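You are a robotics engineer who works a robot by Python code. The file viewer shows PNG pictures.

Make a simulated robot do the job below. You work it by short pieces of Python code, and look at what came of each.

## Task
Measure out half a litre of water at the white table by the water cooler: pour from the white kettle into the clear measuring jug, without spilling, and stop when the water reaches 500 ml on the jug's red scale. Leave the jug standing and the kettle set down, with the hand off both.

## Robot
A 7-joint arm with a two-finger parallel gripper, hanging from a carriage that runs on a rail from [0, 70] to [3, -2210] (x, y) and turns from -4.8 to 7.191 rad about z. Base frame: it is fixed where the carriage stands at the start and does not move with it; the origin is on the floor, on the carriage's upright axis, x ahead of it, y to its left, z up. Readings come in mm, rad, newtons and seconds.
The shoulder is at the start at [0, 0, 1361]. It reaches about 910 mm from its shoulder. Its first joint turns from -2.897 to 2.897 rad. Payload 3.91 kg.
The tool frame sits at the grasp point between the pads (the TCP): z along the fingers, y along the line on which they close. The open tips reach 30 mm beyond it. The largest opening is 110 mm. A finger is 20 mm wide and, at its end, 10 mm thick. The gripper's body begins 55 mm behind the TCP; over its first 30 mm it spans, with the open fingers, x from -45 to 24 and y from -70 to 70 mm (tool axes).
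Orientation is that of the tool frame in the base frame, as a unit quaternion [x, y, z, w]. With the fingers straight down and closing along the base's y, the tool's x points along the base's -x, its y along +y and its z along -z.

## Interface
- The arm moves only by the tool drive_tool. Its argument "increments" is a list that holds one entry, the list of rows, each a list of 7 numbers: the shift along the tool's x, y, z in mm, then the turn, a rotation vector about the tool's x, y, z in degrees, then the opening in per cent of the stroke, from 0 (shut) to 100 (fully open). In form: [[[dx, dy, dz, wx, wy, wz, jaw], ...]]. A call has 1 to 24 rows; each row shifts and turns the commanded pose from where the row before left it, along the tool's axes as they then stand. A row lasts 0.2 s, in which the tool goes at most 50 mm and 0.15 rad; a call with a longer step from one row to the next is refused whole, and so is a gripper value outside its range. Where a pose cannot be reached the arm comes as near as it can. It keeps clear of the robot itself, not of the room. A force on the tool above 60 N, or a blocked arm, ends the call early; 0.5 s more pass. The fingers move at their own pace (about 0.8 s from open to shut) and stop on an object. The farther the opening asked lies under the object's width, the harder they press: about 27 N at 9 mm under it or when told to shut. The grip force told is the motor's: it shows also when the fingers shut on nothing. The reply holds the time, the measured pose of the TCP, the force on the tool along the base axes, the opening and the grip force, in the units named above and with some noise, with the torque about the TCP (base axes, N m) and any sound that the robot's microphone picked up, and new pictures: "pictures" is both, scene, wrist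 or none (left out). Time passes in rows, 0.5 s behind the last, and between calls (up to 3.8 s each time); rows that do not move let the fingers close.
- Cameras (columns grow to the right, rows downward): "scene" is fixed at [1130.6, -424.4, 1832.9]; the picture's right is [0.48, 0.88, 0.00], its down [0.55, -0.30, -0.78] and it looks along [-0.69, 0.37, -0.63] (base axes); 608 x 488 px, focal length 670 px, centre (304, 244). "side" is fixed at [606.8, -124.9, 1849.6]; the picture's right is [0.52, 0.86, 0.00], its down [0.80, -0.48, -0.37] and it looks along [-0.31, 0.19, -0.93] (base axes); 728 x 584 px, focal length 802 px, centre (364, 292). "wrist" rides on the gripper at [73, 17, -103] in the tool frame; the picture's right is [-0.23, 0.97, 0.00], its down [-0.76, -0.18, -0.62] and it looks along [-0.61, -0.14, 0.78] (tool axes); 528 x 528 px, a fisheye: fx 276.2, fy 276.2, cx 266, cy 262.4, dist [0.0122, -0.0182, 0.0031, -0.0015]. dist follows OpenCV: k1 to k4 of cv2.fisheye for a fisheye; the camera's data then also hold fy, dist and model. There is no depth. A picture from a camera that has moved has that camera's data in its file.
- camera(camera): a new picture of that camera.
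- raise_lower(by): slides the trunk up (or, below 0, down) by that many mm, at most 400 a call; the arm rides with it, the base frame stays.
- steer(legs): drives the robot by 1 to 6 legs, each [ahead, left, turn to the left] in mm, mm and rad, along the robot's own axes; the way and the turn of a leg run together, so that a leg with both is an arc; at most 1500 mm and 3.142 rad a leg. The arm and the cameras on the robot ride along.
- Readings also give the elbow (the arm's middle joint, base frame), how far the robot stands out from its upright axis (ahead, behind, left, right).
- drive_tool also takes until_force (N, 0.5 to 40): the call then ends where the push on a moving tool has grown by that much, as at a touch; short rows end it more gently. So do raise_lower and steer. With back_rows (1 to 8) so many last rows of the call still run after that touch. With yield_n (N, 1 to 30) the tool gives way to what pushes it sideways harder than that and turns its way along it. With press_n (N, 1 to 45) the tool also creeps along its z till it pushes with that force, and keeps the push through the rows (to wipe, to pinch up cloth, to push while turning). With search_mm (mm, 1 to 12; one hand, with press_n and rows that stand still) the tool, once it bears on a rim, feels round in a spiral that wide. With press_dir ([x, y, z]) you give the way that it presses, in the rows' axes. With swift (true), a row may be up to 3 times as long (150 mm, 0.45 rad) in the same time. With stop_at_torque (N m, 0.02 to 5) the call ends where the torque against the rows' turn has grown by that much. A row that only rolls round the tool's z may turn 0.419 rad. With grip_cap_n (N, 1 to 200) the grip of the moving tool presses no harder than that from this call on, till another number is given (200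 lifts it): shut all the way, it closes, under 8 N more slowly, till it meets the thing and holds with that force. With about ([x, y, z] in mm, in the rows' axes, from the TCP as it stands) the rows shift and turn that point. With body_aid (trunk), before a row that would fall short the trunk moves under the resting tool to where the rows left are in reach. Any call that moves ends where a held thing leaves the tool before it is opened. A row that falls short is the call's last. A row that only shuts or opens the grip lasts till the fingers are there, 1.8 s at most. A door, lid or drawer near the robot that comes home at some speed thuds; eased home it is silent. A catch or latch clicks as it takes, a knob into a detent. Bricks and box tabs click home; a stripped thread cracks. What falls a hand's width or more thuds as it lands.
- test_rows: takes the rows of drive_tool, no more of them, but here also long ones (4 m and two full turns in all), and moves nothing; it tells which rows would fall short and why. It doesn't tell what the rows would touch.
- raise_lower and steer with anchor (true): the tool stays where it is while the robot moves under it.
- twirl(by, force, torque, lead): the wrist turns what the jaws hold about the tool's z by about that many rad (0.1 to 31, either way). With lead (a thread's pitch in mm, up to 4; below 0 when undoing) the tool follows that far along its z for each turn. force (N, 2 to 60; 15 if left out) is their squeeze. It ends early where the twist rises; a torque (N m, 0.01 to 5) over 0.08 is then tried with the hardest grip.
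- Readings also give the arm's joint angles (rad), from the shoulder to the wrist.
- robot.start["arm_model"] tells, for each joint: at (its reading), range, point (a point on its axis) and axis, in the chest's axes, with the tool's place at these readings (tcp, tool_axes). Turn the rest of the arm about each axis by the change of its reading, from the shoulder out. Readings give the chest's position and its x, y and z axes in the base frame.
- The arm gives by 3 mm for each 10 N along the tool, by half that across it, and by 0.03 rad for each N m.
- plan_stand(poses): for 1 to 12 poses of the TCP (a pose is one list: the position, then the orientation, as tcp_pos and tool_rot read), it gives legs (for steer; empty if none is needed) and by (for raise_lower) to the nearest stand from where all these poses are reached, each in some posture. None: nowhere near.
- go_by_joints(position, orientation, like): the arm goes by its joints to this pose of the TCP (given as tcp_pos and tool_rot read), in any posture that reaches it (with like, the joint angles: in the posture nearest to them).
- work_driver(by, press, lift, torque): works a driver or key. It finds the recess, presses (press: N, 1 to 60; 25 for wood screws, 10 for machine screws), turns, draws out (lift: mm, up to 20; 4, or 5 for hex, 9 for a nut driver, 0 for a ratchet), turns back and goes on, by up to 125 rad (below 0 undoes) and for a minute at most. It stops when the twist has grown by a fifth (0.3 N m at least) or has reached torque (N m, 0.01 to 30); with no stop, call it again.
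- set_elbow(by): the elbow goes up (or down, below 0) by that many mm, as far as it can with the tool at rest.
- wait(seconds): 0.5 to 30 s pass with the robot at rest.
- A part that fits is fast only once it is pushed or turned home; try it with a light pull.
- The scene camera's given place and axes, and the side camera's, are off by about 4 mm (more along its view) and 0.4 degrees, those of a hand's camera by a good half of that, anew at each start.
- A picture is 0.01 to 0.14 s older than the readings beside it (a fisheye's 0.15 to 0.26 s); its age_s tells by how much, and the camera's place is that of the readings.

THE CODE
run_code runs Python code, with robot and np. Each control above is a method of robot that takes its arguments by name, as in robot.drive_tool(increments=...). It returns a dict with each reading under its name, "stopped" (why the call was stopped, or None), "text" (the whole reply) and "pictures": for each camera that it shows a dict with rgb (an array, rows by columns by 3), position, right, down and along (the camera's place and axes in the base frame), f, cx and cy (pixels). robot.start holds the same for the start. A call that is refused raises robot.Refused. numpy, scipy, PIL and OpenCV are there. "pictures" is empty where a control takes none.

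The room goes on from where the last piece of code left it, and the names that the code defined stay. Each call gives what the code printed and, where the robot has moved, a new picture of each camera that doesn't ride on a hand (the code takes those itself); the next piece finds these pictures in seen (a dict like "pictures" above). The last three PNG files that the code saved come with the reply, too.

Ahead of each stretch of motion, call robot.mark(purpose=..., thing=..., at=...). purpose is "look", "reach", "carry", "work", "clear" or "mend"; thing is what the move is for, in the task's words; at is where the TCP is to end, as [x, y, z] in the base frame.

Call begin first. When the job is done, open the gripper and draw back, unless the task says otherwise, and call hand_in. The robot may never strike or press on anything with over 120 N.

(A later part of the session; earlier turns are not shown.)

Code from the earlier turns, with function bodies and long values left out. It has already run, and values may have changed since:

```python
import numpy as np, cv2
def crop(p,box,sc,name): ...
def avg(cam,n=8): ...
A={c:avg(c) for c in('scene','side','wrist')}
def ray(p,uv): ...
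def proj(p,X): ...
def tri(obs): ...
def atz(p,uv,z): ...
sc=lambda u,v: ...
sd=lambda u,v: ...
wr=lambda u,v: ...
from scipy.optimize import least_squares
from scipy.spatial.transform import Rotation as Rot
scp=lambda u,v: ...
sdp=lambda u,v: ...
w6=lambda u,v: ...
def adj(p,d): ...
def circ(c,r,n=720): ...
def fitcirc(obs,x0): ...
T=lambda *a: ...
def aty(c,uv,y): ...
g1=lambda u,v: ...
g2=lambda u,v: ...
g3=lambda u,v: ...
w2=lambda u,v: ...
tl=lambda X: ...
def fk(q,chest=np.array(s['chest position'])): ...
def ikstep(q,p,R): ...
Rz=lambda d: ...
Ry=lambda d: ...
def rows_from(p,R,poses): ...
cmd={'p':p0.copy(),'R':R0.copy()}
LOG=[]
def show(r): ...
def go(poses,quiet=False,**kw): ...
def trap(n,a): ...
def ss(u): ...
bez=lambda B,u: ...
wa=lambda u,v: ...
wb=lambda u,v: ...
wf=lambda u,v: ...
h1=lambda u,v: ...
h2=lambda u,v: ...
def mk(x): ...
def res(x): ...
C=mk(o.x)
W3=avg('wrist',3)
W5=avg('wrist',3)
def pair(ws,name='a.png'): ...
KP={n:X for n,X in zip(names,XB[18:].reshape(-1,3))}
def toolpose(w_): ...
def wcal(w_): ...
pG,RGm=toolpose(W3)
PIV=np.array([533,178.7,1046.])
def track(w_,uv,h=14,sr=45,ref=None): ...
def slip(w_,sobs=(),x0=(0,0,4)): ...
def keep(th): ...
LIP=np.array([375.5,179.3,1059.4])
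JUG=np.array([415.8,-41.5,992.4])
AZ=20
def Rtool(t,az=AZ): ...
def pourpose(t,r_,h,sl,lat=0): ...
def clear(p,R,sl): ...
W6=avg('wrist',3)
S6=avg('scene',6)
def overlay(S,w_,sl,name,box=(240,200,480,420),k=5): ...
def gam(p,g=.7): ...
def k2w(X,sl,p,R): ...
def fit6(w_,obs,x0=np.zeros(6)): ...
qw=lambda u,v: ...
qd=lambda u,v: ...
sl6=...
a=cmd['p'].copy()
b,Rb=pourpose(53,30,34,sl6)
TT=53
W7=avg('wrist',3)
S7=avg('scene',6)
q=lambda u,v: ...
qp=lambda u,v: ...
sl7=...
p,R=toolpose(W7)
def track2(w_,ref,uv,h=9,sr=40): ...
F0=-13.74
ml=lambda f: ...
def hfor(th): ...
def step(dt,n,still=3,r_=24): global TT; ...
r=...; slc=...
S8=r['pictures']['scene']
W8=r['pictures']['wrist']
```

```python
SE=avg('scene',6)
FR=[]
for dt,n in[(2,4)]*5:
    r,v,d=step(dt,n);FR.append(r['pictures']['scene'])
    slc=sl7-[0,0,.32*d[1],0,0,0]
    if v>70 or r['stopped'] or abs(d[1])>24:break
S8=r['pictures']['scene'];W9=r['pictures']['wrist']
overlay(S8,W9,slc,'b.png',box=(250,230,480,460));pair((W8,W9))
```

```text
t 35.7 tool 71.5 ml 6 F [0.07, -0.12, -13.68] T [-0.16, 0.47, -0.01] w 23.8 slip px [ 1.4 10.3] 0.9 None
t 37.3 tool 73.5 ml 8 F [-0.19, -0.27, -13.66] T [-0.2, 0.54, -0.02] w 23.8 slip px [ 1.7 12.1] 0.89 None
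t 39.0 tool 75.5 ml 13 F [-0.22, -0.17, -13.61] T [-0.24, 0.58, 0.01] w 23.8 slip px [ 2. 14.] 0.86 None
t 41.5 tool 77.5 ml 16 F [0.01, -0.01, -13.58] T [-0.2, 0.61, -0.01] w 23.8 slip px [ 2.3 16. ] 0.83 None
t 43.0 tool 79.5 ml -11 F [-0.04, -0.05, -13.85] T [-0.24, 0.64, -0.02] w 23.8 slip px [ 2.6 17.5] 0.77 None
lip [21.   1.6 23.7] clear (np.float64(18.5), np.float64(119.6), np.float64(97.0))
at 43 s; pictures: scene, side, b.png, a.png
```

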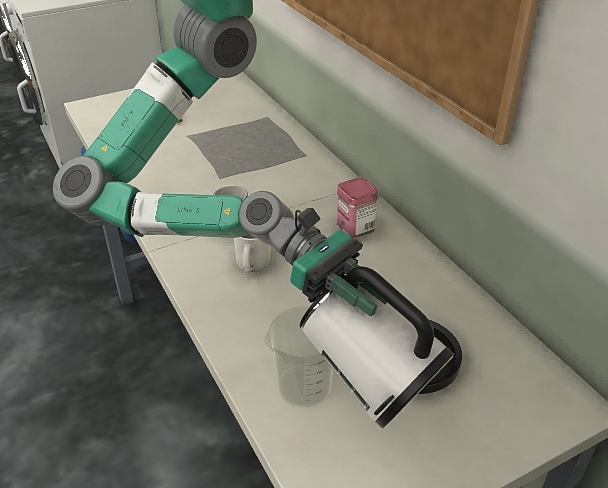

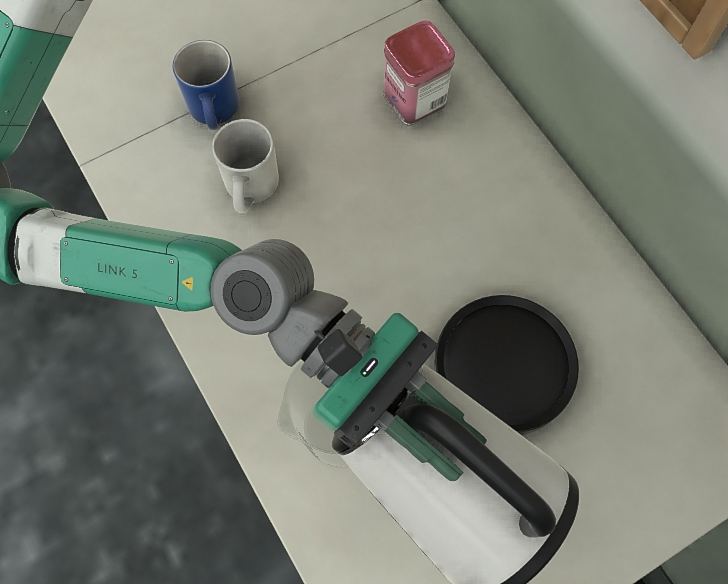

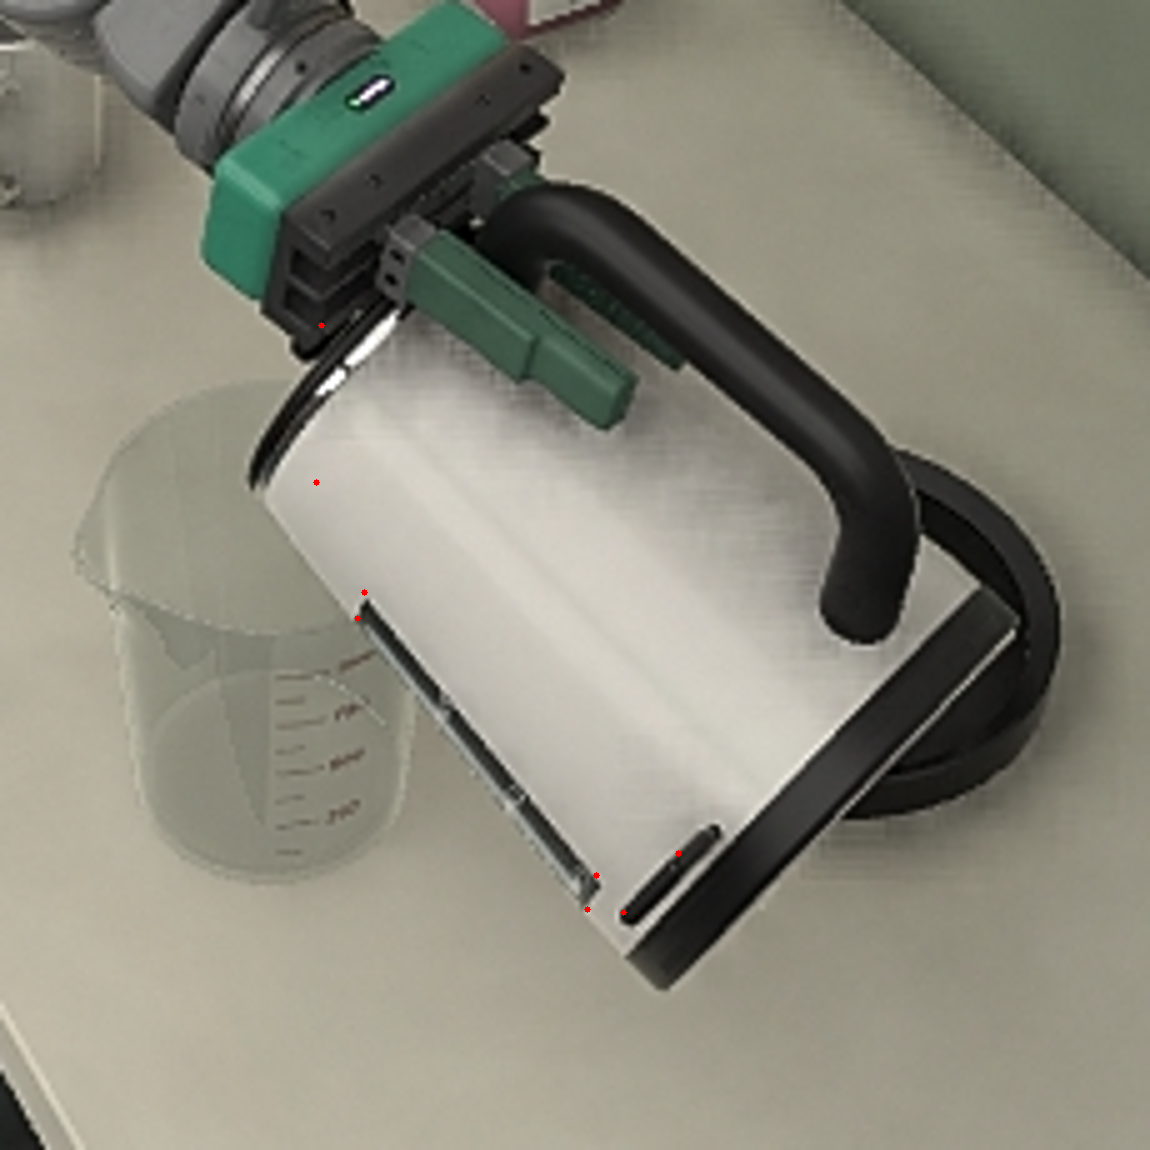

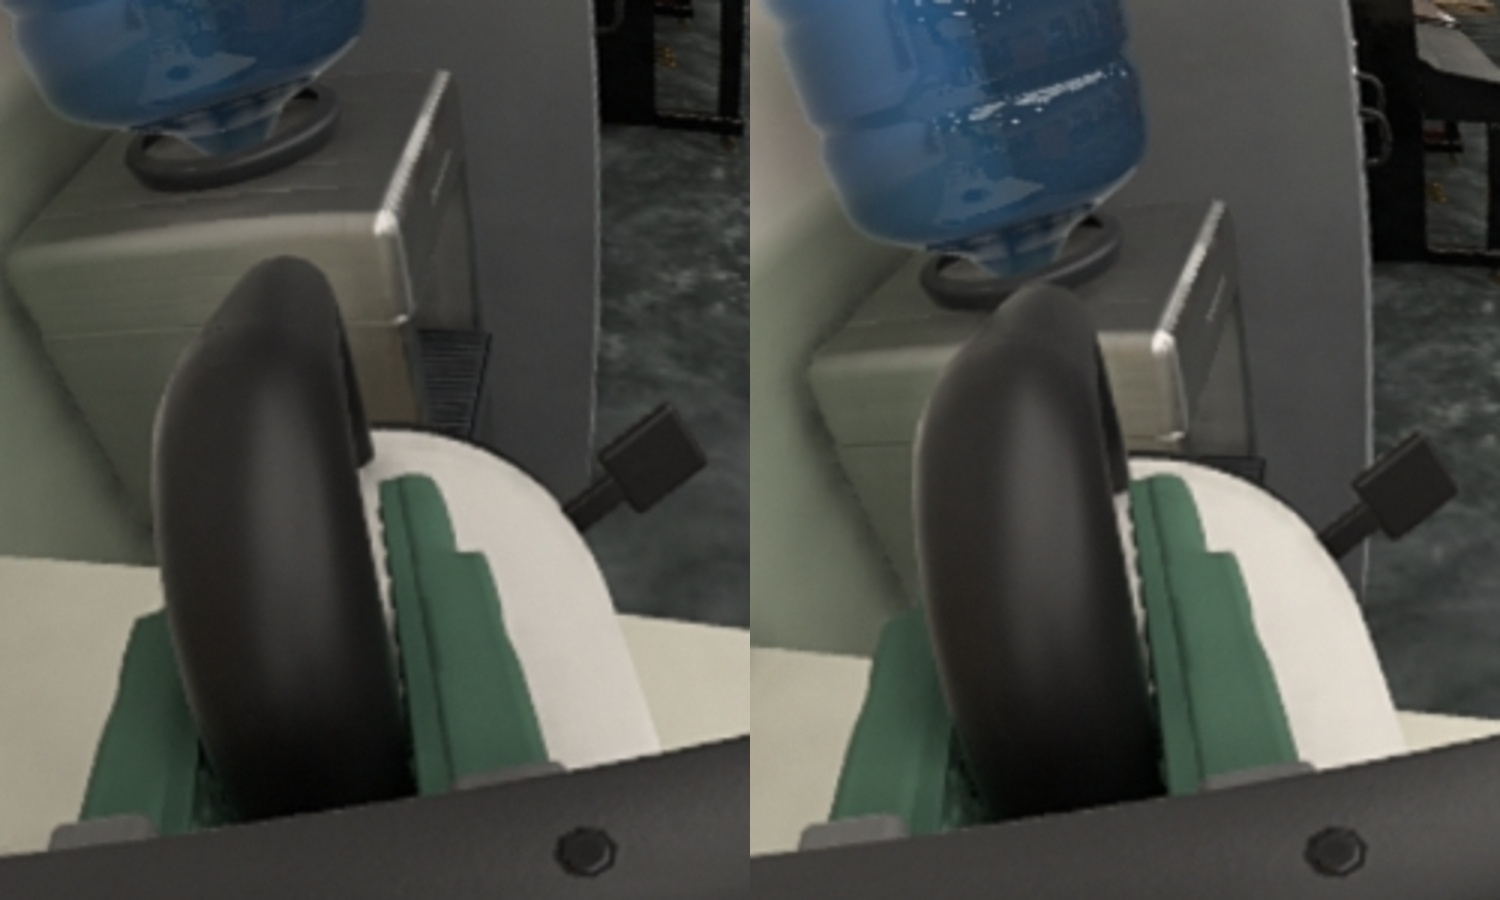

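```python
W9=avg('wrist',3);S9=avg('scene',5);D9=avg('side',3);print(robot.camera(camera='side')['text'],track2(W9,W7,(281,185)))
crop(gam(S9),(280,220,470,440),5.5,'a.png')
crop(gam(D9),(300,300,600,584),4,'b.png')
crop(gam(W9),(190,90,420,320),5,'c.png')
qq=np.array(LOG[-1]['joint angles']);print(qq,LOG[-1]['elbow'])
path=[]
for t in range(83,116,4):
    p,R=pourpose(t,24,22,slc);path.append((p,R,0));qq=ikstep(qq,p,R);print(t,p.round(),qq.round(2),clear(p,R,slc)[0],fk(qq)[2][5].round())
print(robot.test_rows(increments=[rows_from(cmd['p'],cmd['R'],path)])['text'])
```

```text
taken (array([ 2.57437515, 17.54358006]), np.float32(0.78771424))
[ 1.438  0.993 -1.808  2.203  0.066 -0.559 -2.234] [73.7, -284.7, 1159.2]
83 [ 521.    2. 1162.] [ 1.49  0.94 -1.83  2.22  0.   -0.5  -2.24] 19.8 [ 330.  -68. 1187.]
87 [ 511.   -2. 1167.] [ 1.56  0.88 -1.86  2.23 -0.06 -0.44 -2.25] 22.3 [ 319.  -72. 1178.]
91 [ 501.   -6. 1173.] [ 1.64  0.83 -1.89  2.24 -0.12 -0.36 -2.26] 24.9 [ 308.  -76. 1169.]
95 [ 491.   -9. 1177.] [ 1.72  0.77 -1.93  2.25 -0.17 -0.28 -2.27] 27.1 [ 299.  -79. 1159.]
99 [ 480.  -13. 1181.] [ 1.81  0.71 -1.98  2.25 -0.22 -0.19 -2.28] 29.4 [ 290.  -83. 1149.]
103 [ 469.  -17. 1183.] [ 1.91  0.66 -2.04  2.25 -0.26 -0.09 -2.3 ] 31.4 [ 281.  -86. 1137.]
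107 [ 458.  -21. 1185.] [ 2.02  0.61 -2.1   2.24 -0.29  0.01 -2.31] 33.4 [ 273.  -89. 1125.]
111 [ 446.  -26. 1186.] [ 2.14  0.56 -2.18  2.23 -0.31  0.12 -2.33] 35.1 [ 267.  -91. 1113.]
115 [ 435.  -30. 1187.] [ 2.26  0.52 -2.25  2.21 -0.31  0.23 -2.36] 36.7 [ 260.  -93. 1100.]
every row is in reach
at 43 s; pictures: scene, side, a.png, b.png, c.png
```

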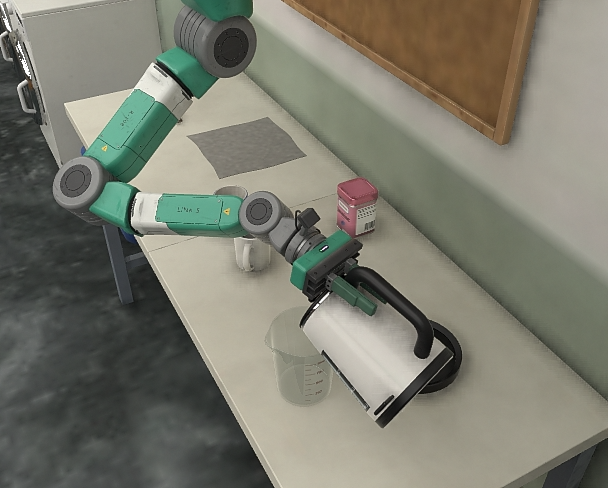

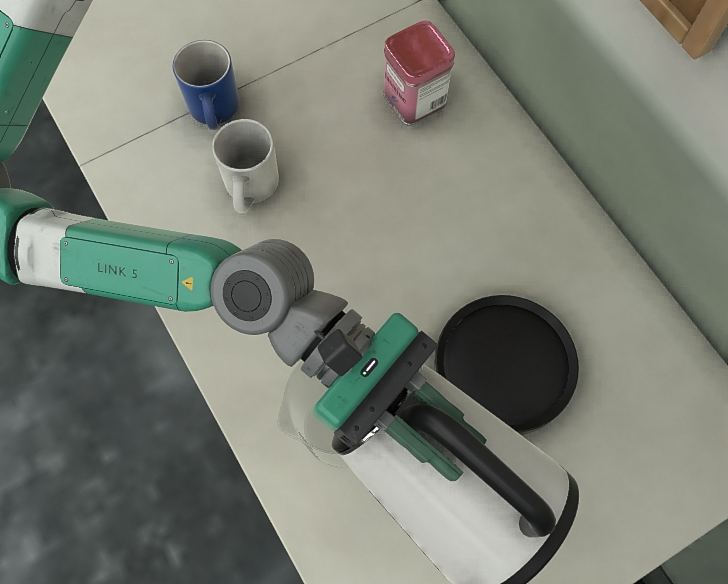

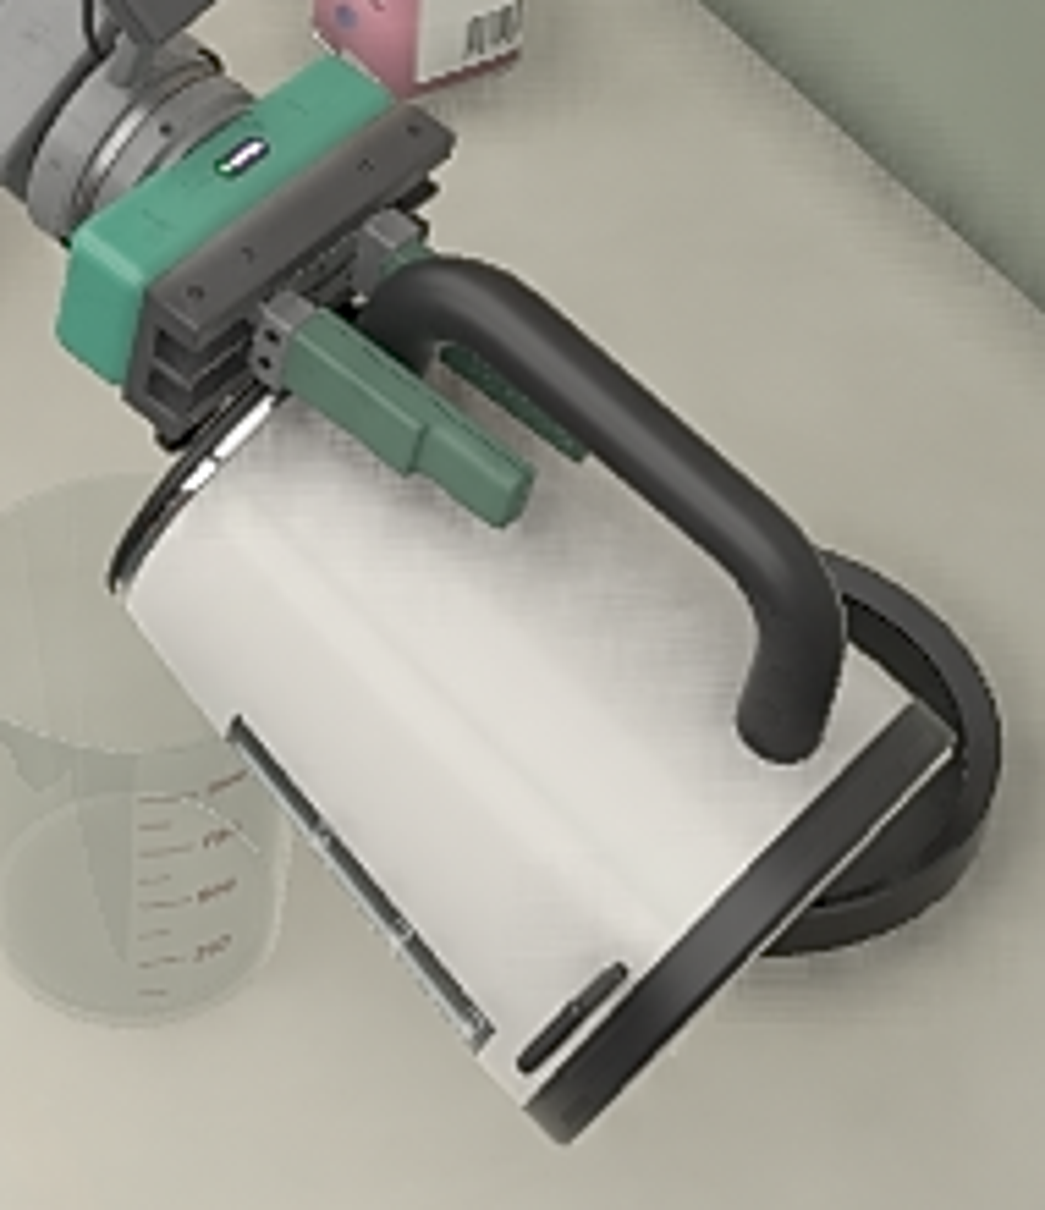

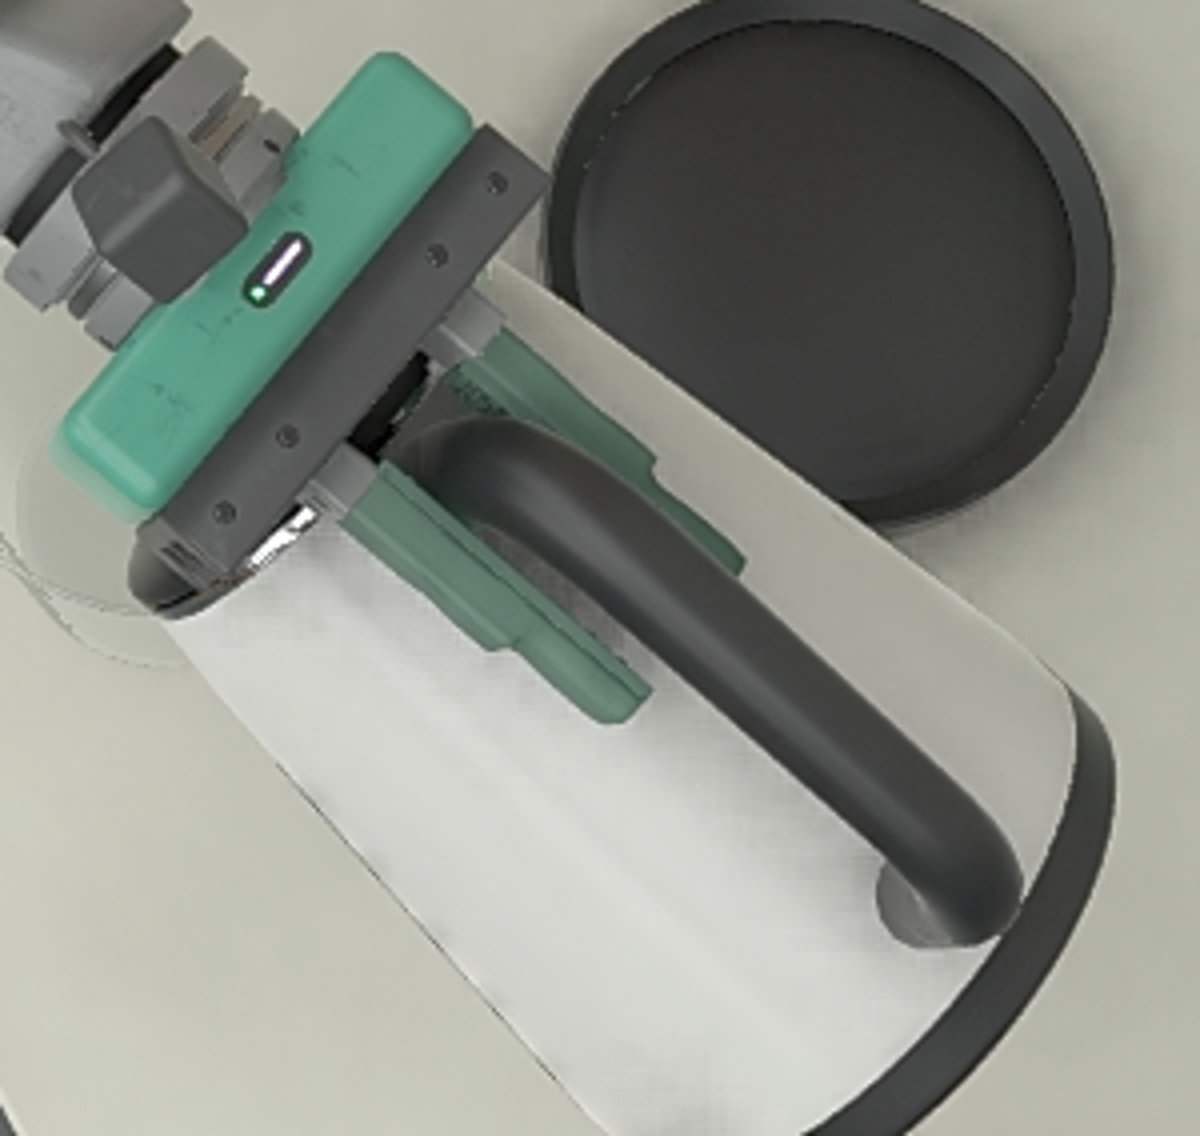

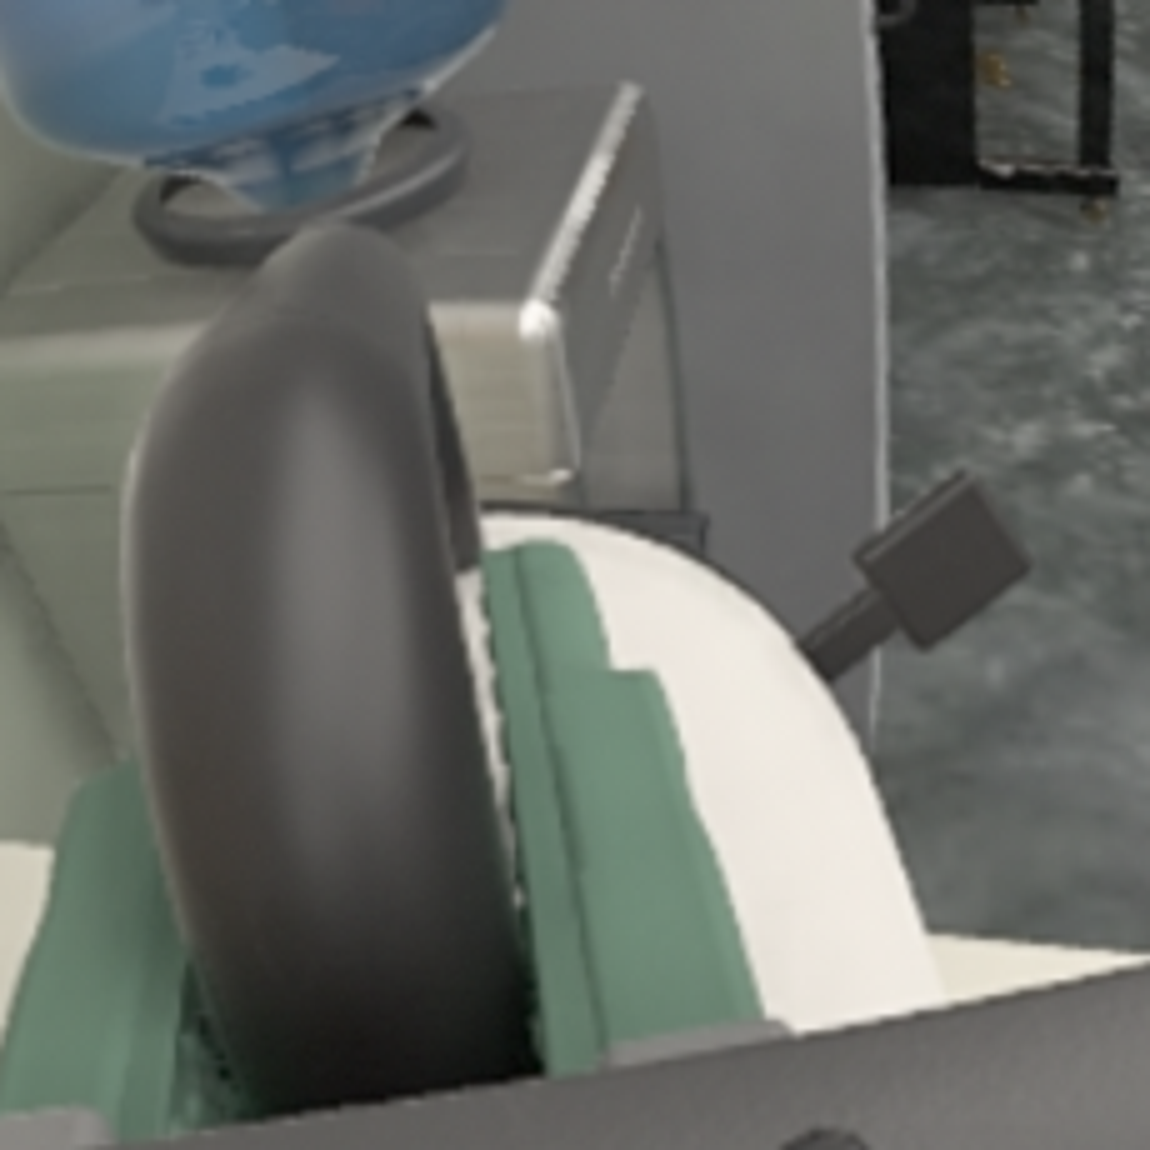

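```python
CB=circ([455.5,178.6,880.1],79.7,1440);CL=circ([454.8,178.9,1061.8],59.8,1440)
def fit6(w_,obs,cobs=(),x0=np.zeros(6)):
    p,R=toolpose(w_);CC=dict(C);CC['w']=wcal(w_)
    def f(sl):
        r=[sl[0]/6,sl[1]/6,sl[3]/3,sl[4]/2,sl[5]/2]
        for n,c,uv in obs:r+=list((proj(CC[c],k2w(KP[n],sl,p,R))[0]-uv)/.8)
        for Cc,c,uv in cobs:
            U=proj(CC[c],k2w(Cc,sl,p,R));i=min(np.linalg.norm(U-uv,axis=1).argmin(),len(U)-2);t=U[i+1]-U[i];t/=np.linalg.norm(t);e=uv-U[i];r.append((t[0]*e[1]-t[1]*e[0])/.8)
        return r
    o=least_squares(f,x0,diff_step=None,loss='soft_l1');print('slip',o.x.round(1),'res',np.round(o.fun[5:],1));return o.x
q=lambda u,v:np.array([280+u/5.5-.5,220+v/5.5-.5]);qd=lambda u,v:np.array([300+u/4-.5,300+v/4-.5])
sl9=fit6(W9,[('sw1','scene',q(520,1068)),('wTR','scene',q(238,713)),('wTL','scene',q(226,738)),('wBR','scene',q(497,1032)),('wBL','scene',q(478,1054)),('sw1','w',qw(1034,566)),('sw2','w',qw(964,468))],
 [(CB,'scene',q(*u)) for u in[(525,1108),(912,698),(700,908)]]+[(CB,'side',qd(*u)) for u in[(1076,740),(1046,870),(950,1008),(810,1130)]]+[(CB,'w',qw(*u)) for u in[(520,513),(660,545),(750,600)]]+[(CL,'scene',q(*u)) for u in[(110,580),(140,510)]]+[(CL,'side',qd(*u)) for u in[(128,580),(170,612)]],slc)
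p,R=toolpose(W9);print(slc.round(1),(Rz(-AZ)@(k2w(LIP,sl9,p,R)[0]-JUG)).round(1),clear(p,R,sl9))
def edge(w_):
    g=w_['rgb'].mean(2);o=[]
    for u in range(322,340):
        c=g[150:290,u];wv=np.median(c[-45:-30]) if False else np.percentile(c,92);i=np.argmax(c>wv*.8);o.append(150+i-1+(wv*.8-c[i-1])/(c[i]-c[i-1]))
    return np.median(o)
print([round(edge(w_),1) for w_ in(W7,W8,W9)])
```

```text
slip [ -1.1  -4.5 -11.9  -3.9   0.8   0.1] res [ 1.8  0.9  0.1 -0.4  0.9 -0.1 -0.5 -1.9  1.3  0.9 -0.5 -0.3  0.4  0.4
  1.5  0.2  0.2  0.4  1.6 -0.2 -0.6  1.  -0.4 -1.4  0.4 -2.1  0.2  1.1]
[ -2.3  -2.  -10.5  -2.1  -0.1   0.8] [20.1  1.3 26.1] (np.float64(19.7), np.float64(115.9), np.float64(94.0))
[np.float64(185.7), np.float64(195.4), np.float64(203.9)]
at 43 s; pictures: none, as the robot has not moved
```

```python
E9=edge(W9);slc=sl9.copy()
def step(dt,n,still=3,r_=24):
    global TT,slc
    a=cmd['p'].copy();b,_=pourpose(TT+dt,r_,hfor(TT+dt+slc[2]),slc,lat=-1.5)
    poses=[(a+(b-a)*u,Rtool(TT+dt*u),0) for u in trap(n,2)];poses+=[poses[-1]]*still
    r=go(poses,quiet=True,pictures='both');TT+=dt
    d=edge(r['pictures']['wrist'])-E9
    if abs(d)<40: slc=sl9-np.array([0,.1,.38,0,0,0])*d
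    f=r.get('mean force',r['wrist_force']);FR.append(r['pictures']['scene'])
    print('t',r['time_s'],'tool',round(TT,1),'kettle',round(TT+slc[2],1),'ml',round(ml(f[2])),'F',f,'T',r['torque'],'w',r['width'],'slip px',round(d,1),r['stopped'])
    return r,ml(f[2]),d
for dt,n in[(2,4)]*5:
    r,v,d=step(dt,n)
    if v>70 or r['stopped'] or abs(d)>20:break
S8=r['pictures']['scene'];W10=r['pictures']['wrist']
overlay(S8,W10,slc,'b.png',box=(250,230,480,460));pair((W9,W10))
```

```text
t 44.9 tool 81.5 kettle 69.0 ml -18 F [0.15, 0.06, -13.92] T [-0.22, 0.65, 0.02] w 23.8 slip px 1.5 None
t 46.5 tool 83.5 kettle 70.5 ml 34 F [-0.14, -0.27, -13.41] T [-0.24, 0.68, -0.01] w 23.8 slip px 2.8 None
t 48.6 tool 85.5 kettle 72.0 ml -14 F [0.0, 0.04, -13.88] T [-0.26, 0.67, 0.01] w 23.8 slip px 4.3 None
t 51.0 tool 87.5 kettle 73.5 ml 54 F [-0.05, -0.11, -13.21] T [-0.24, 0.78, 0.0] w 23.8 slip px 5.5 None
t 53.3 tool 89.5 kettle 75.3 ml 78 F [0.04, -0.21, -12.97] T [-0.25, 0.74, -0.02] w 23.8 slip px 6.0 None
lip [18.4 -0.1 20.9] clear (np.float64(20.2), np.float64(132.9), np.float64(113.0))
at 53 s; pictures: scene, side, b.png, a.png
```

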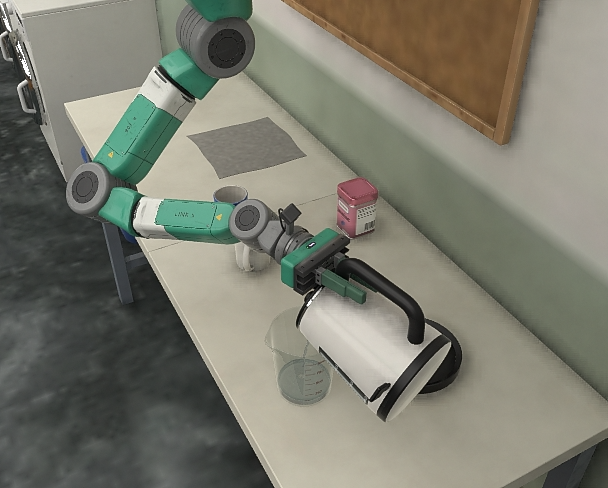

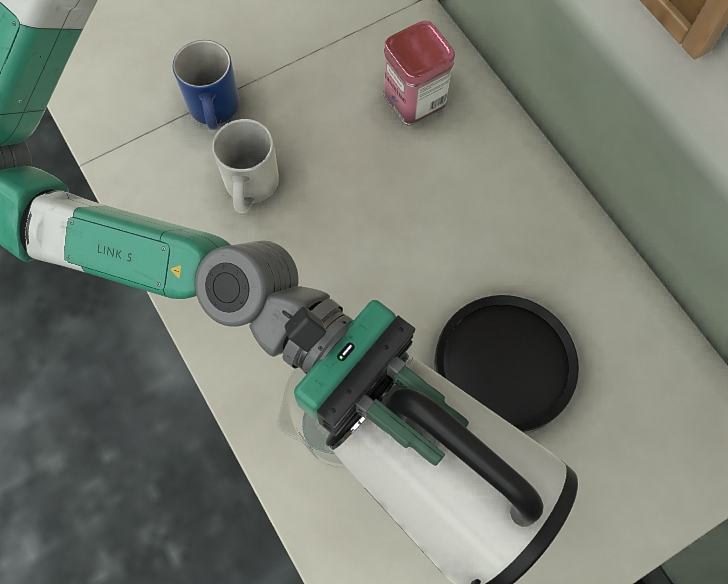

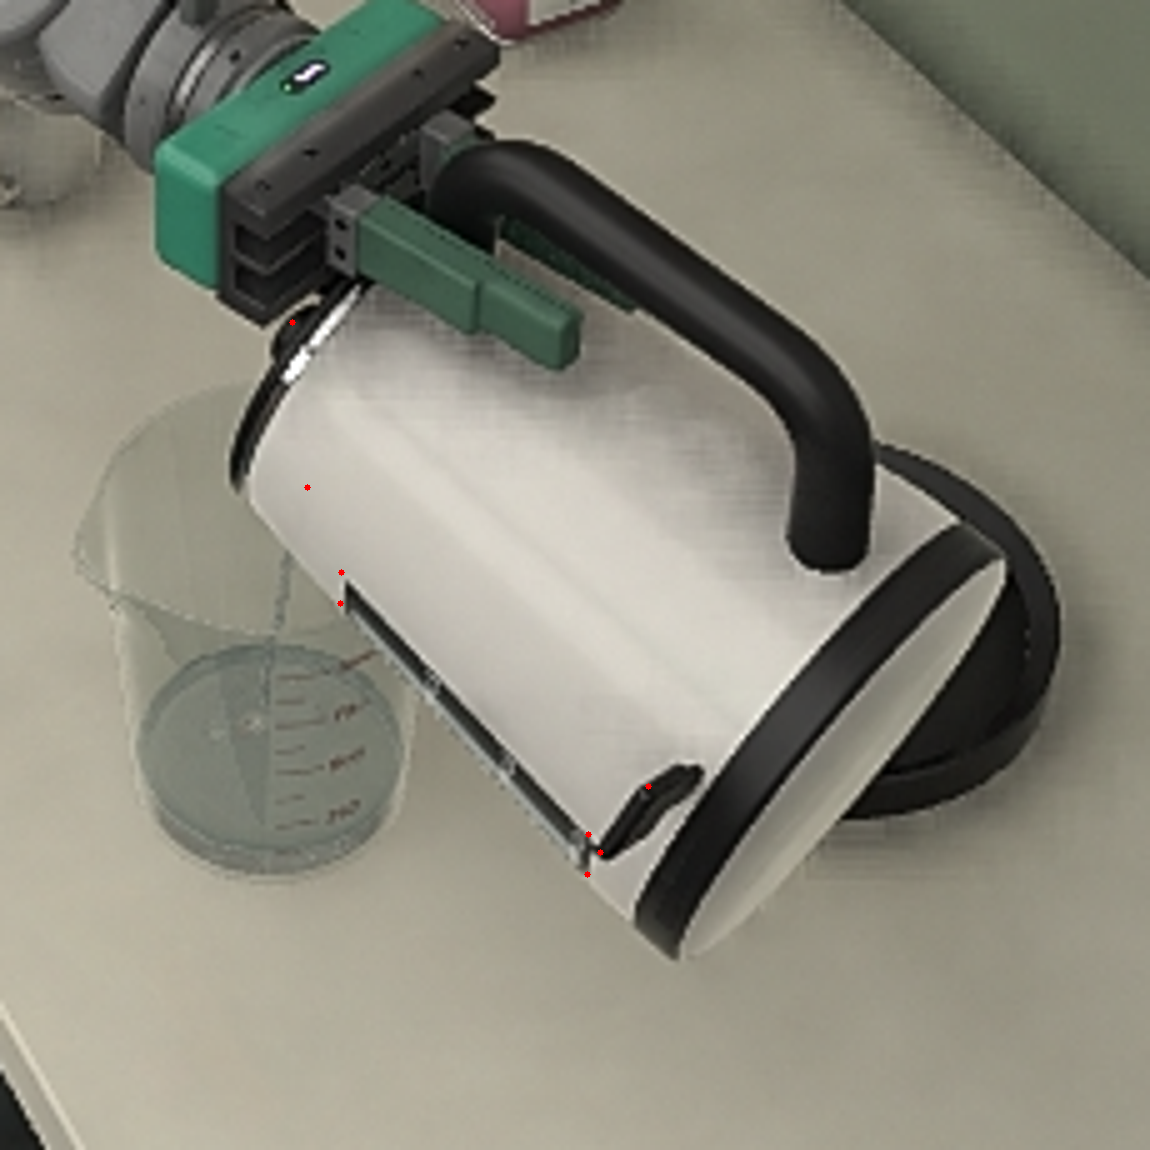

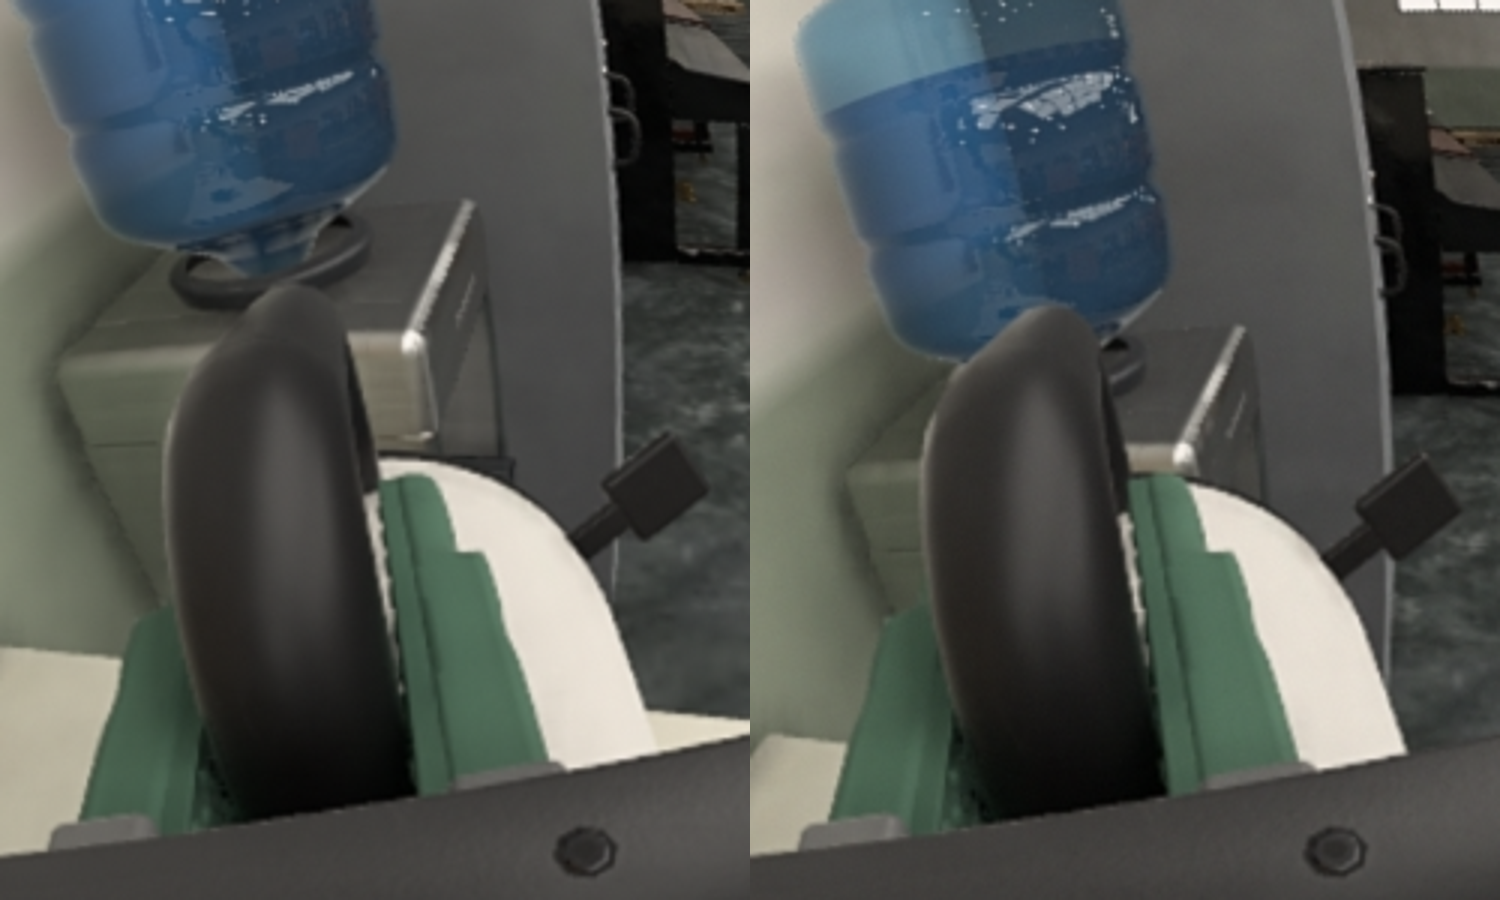

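```python
from scipy.ndimage import map_coordinates
from scipy.optimize import brentq
rout=lambda z:55.2+(z-912.9)*.061
def markz(u,v):
    uv=scp(u,v)[1];return brentq(lambda z:np.hypot(*(atz(C['scene'],uv,z)[:2]-JUG[:2]))-rout(z),850,1000)
MV=[125,250,375,500,625,750,875,1000];MZ=[markz(290,v) for v in(853,827,799,772,750,724,701,677)];print(np.round(MZ,1))
pz=np.polyfit(MZ,MV,2);print(np.polyval(pz,MZ).round(),np.roots(pz))
ZS=np.arange(853,935,.25);ang=np.radians(np.linspace(175,215,30))
def ring(z,dr):return proj(C['scene'],np.c_[JUG[0]+(rout(z)-2.3+dr)*np.cos(ang),JUG[1]+(rout(z)-2.3+dr)*np.sin(ang),np.full(len(ang),z)])
UI=np.array([ring(z,-2) for z in ZS]);UO=np.array([ring(z,2) for z in ZS])
def level(S):
    g=S['rgb'][...,0].astype(float)/A['scene']['rgb'][...,0].clip(1)
    e=(map_coordinates(g,[UO[...,1],UO[...,0]],order=1)-map_coordinates(g,[UI[...,1],UI[...,0]],order=1)).clip(-.3,.3).mean(1)
    z=ZS[e.argmax()];return z,round(np.polyval(pz,z)),round(e.max(),2)
print([level(f) for f in FR[-3:]])
for dt,n in[(2,4)]*5:
    r,v,d=step(dt,n);lv=level(FR[-1]);print('   level',lv)
    if max(v,lv[1])>290 or r['stopped'] or abs(d)>22:break
crop(FR[-1],(250,290,370,420),9,'a.png')
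```

```text
[868.6 884.3 900.9 916.6 929.1 943.8 956.5 969.6]
[ 127.  245.  376.  508.  618.  752.  873. 1002.] [850.63707962 346.68980376]
[(np.float64(855.75), 35, np.float64(0.11)), (np.float64(855.75), 35, np.float64(0.13)), (np.float64(864.25), 95, np.float64(0.18))]
t 59.3 tool 91.5 kettle 77.1 ml 151 F [0.01, 0.06, -12.26] T [-0.26, 0.76, 0.0] w 23.8 slip px 6.6 None
   level (np.float64(872.75), 157, np.float64(0.23))
t 61.6 tool 93.5 kettle 78.9 ml 204 F [-0.25, 0.29, -11.74] T [-0.29, 0.78, 0.02] w 23.8 slip px 7.2 None
   level (np.float64(878.5), 200, np.float64(0.2))
t 63.8 tool 95.5 kettle 80.7 ml 220 F [-0.05, 0.07, -11.58] T [-0.29, 0.8, -0.01] w 23.8 slip px 7.6 None
   level (np.float64(883.25), 237, np.float64(0.2))
t 66.4 tool 97.5 kettle 82.6 ml 283 F [0.14, -0.21, -10.96] T [-0.29, 0.76, -0.01] w 23.8 slip px 7.9 None
   level (np.float64(889.0), 281, np.float64(0.23))
t 68.0 tool 99.5 kettle 84.6 ml 347 F [-0.21, -0.14, -10.34] T [-0.24, 0.8, 0.02] w 23.8 slip px 7.9 None
   level (np.float64(892.0), 305, np.float64(0.24))
at 68 s; pictures: scene, side, a.png
```

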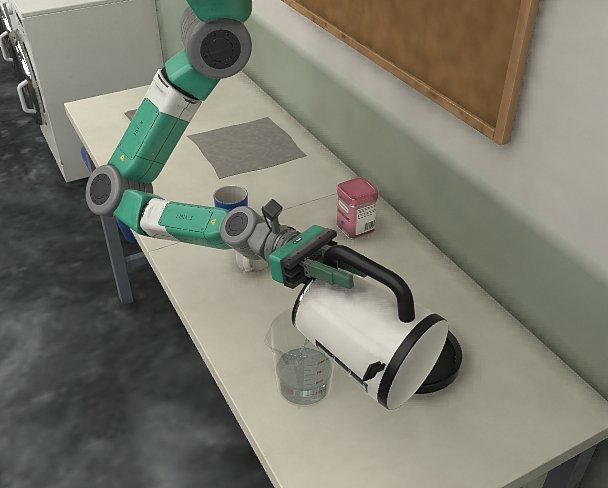

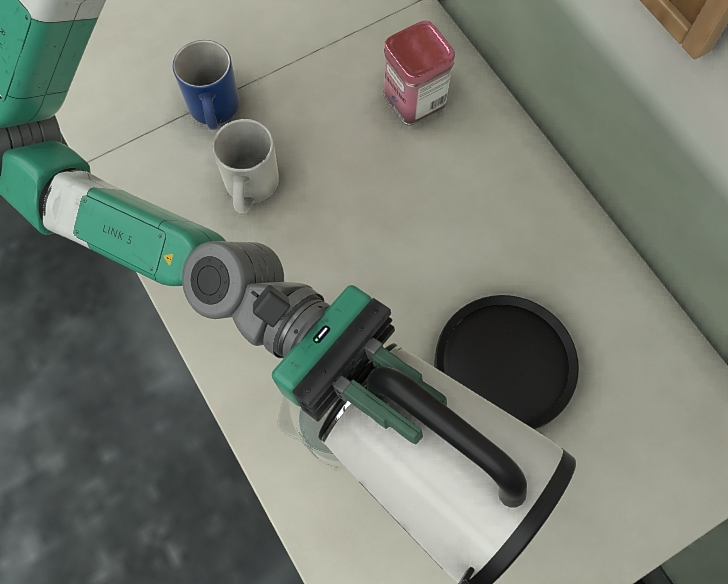

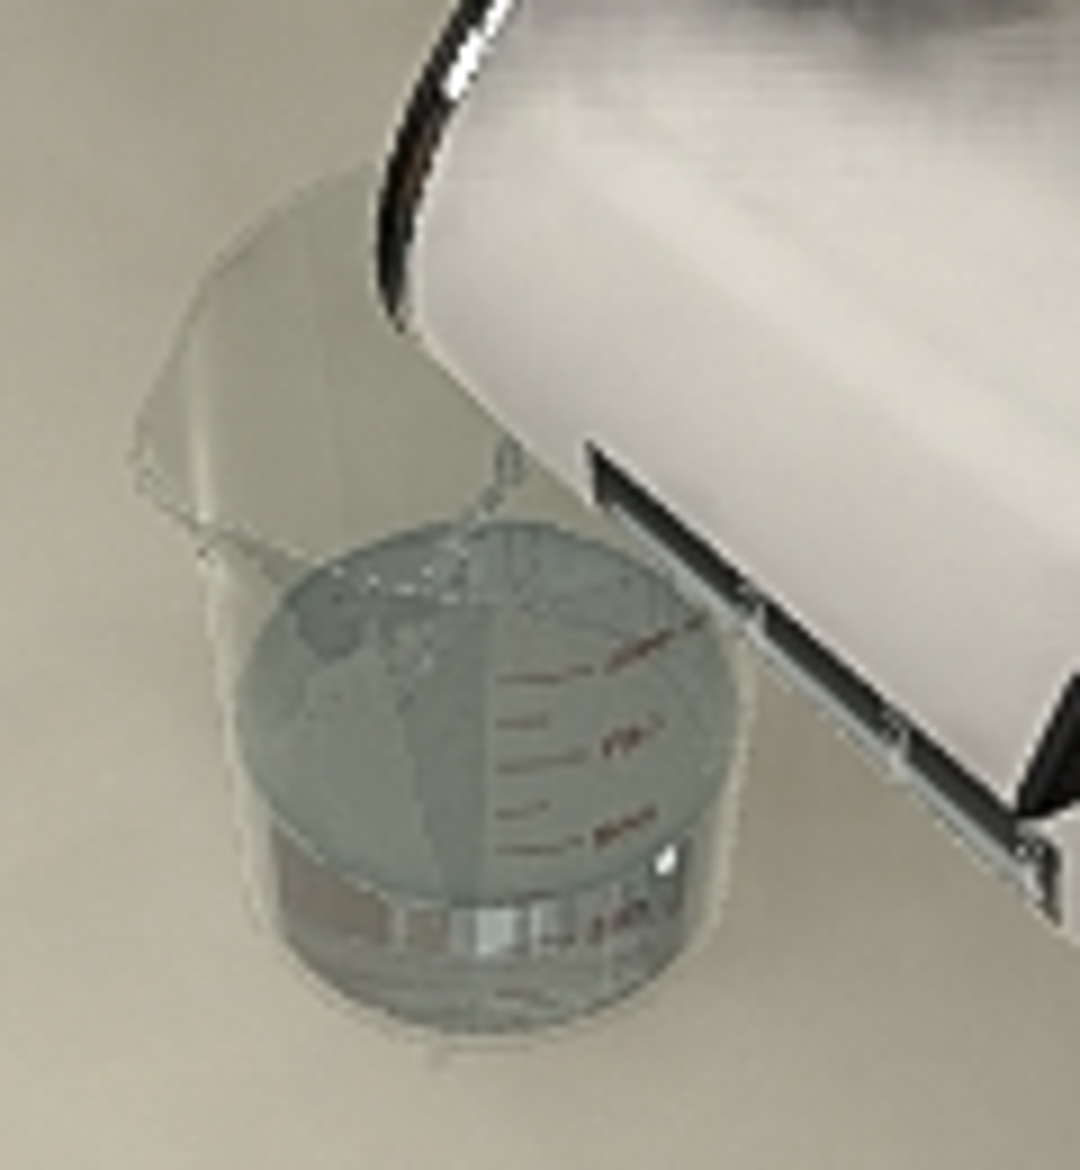

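```python
print(level(robot.camera(camera='scene')['pictures']['scene']),LOG[-1]['joint angles'],LOG[-1]['elbow'])
for dt,n in[(2,4)]*2:
    r,v,d=step(dt,n);lv=level(FR[-1]);print('   level',lv,r['joint angles'],r['elbow'])
    if lv[1]>400 or r['stopped'] or abs(d)>22:break
r=robot.wait(seconds=2);print(r['time_s'],r['mean force'],ml(r['mean force'][2]))
S=robot.camera(camera='scene')['pictures']['scene'];print(level(S))
crop(S,(250,290,370,420),9,'a.png')
```

```text
(np.float64(895.0), 329, np.float64(0.23)) [1.787, 0.707, -1.972, 2.218, -0.323, -0.166, -2.189] [-13.5, -224.2, 1082.6]
t 73.5 tool 101.5 kettle 86.6 ml 364 F [-0.1, 0.06, -10.17] T [-0.24, 0.76, 0.0] w 23.8 slip px 7.9 None
   level (np.float64(897.0), 345, np.float64(0.24)) [1.834, 0.677, -1.998, 2.22, -0.342, -0.124, -2.19] [-21.1, -214.1, 1072.5]
t 75.1 tool 103.5 kettle 88.6 ml 391 F [0.55, -0.53, -9.9] T [-0.26, 0.76, -0.02] w 23.8 slip px 7.9 None
   level (np.float64(899.75), 367, np.float64(0.26)) [1.885, 0.646, -2.023, 2.218, -0.365, -0.077, -2.199] [-27.9, -202.1, 1066.4]
77.2 [-0.04, 0.08, -9.61] 420.99898063200817
(np.float64(903.25), 396, np.float64(0.23))
at 77 s; pictures: scene, side, a.png
```

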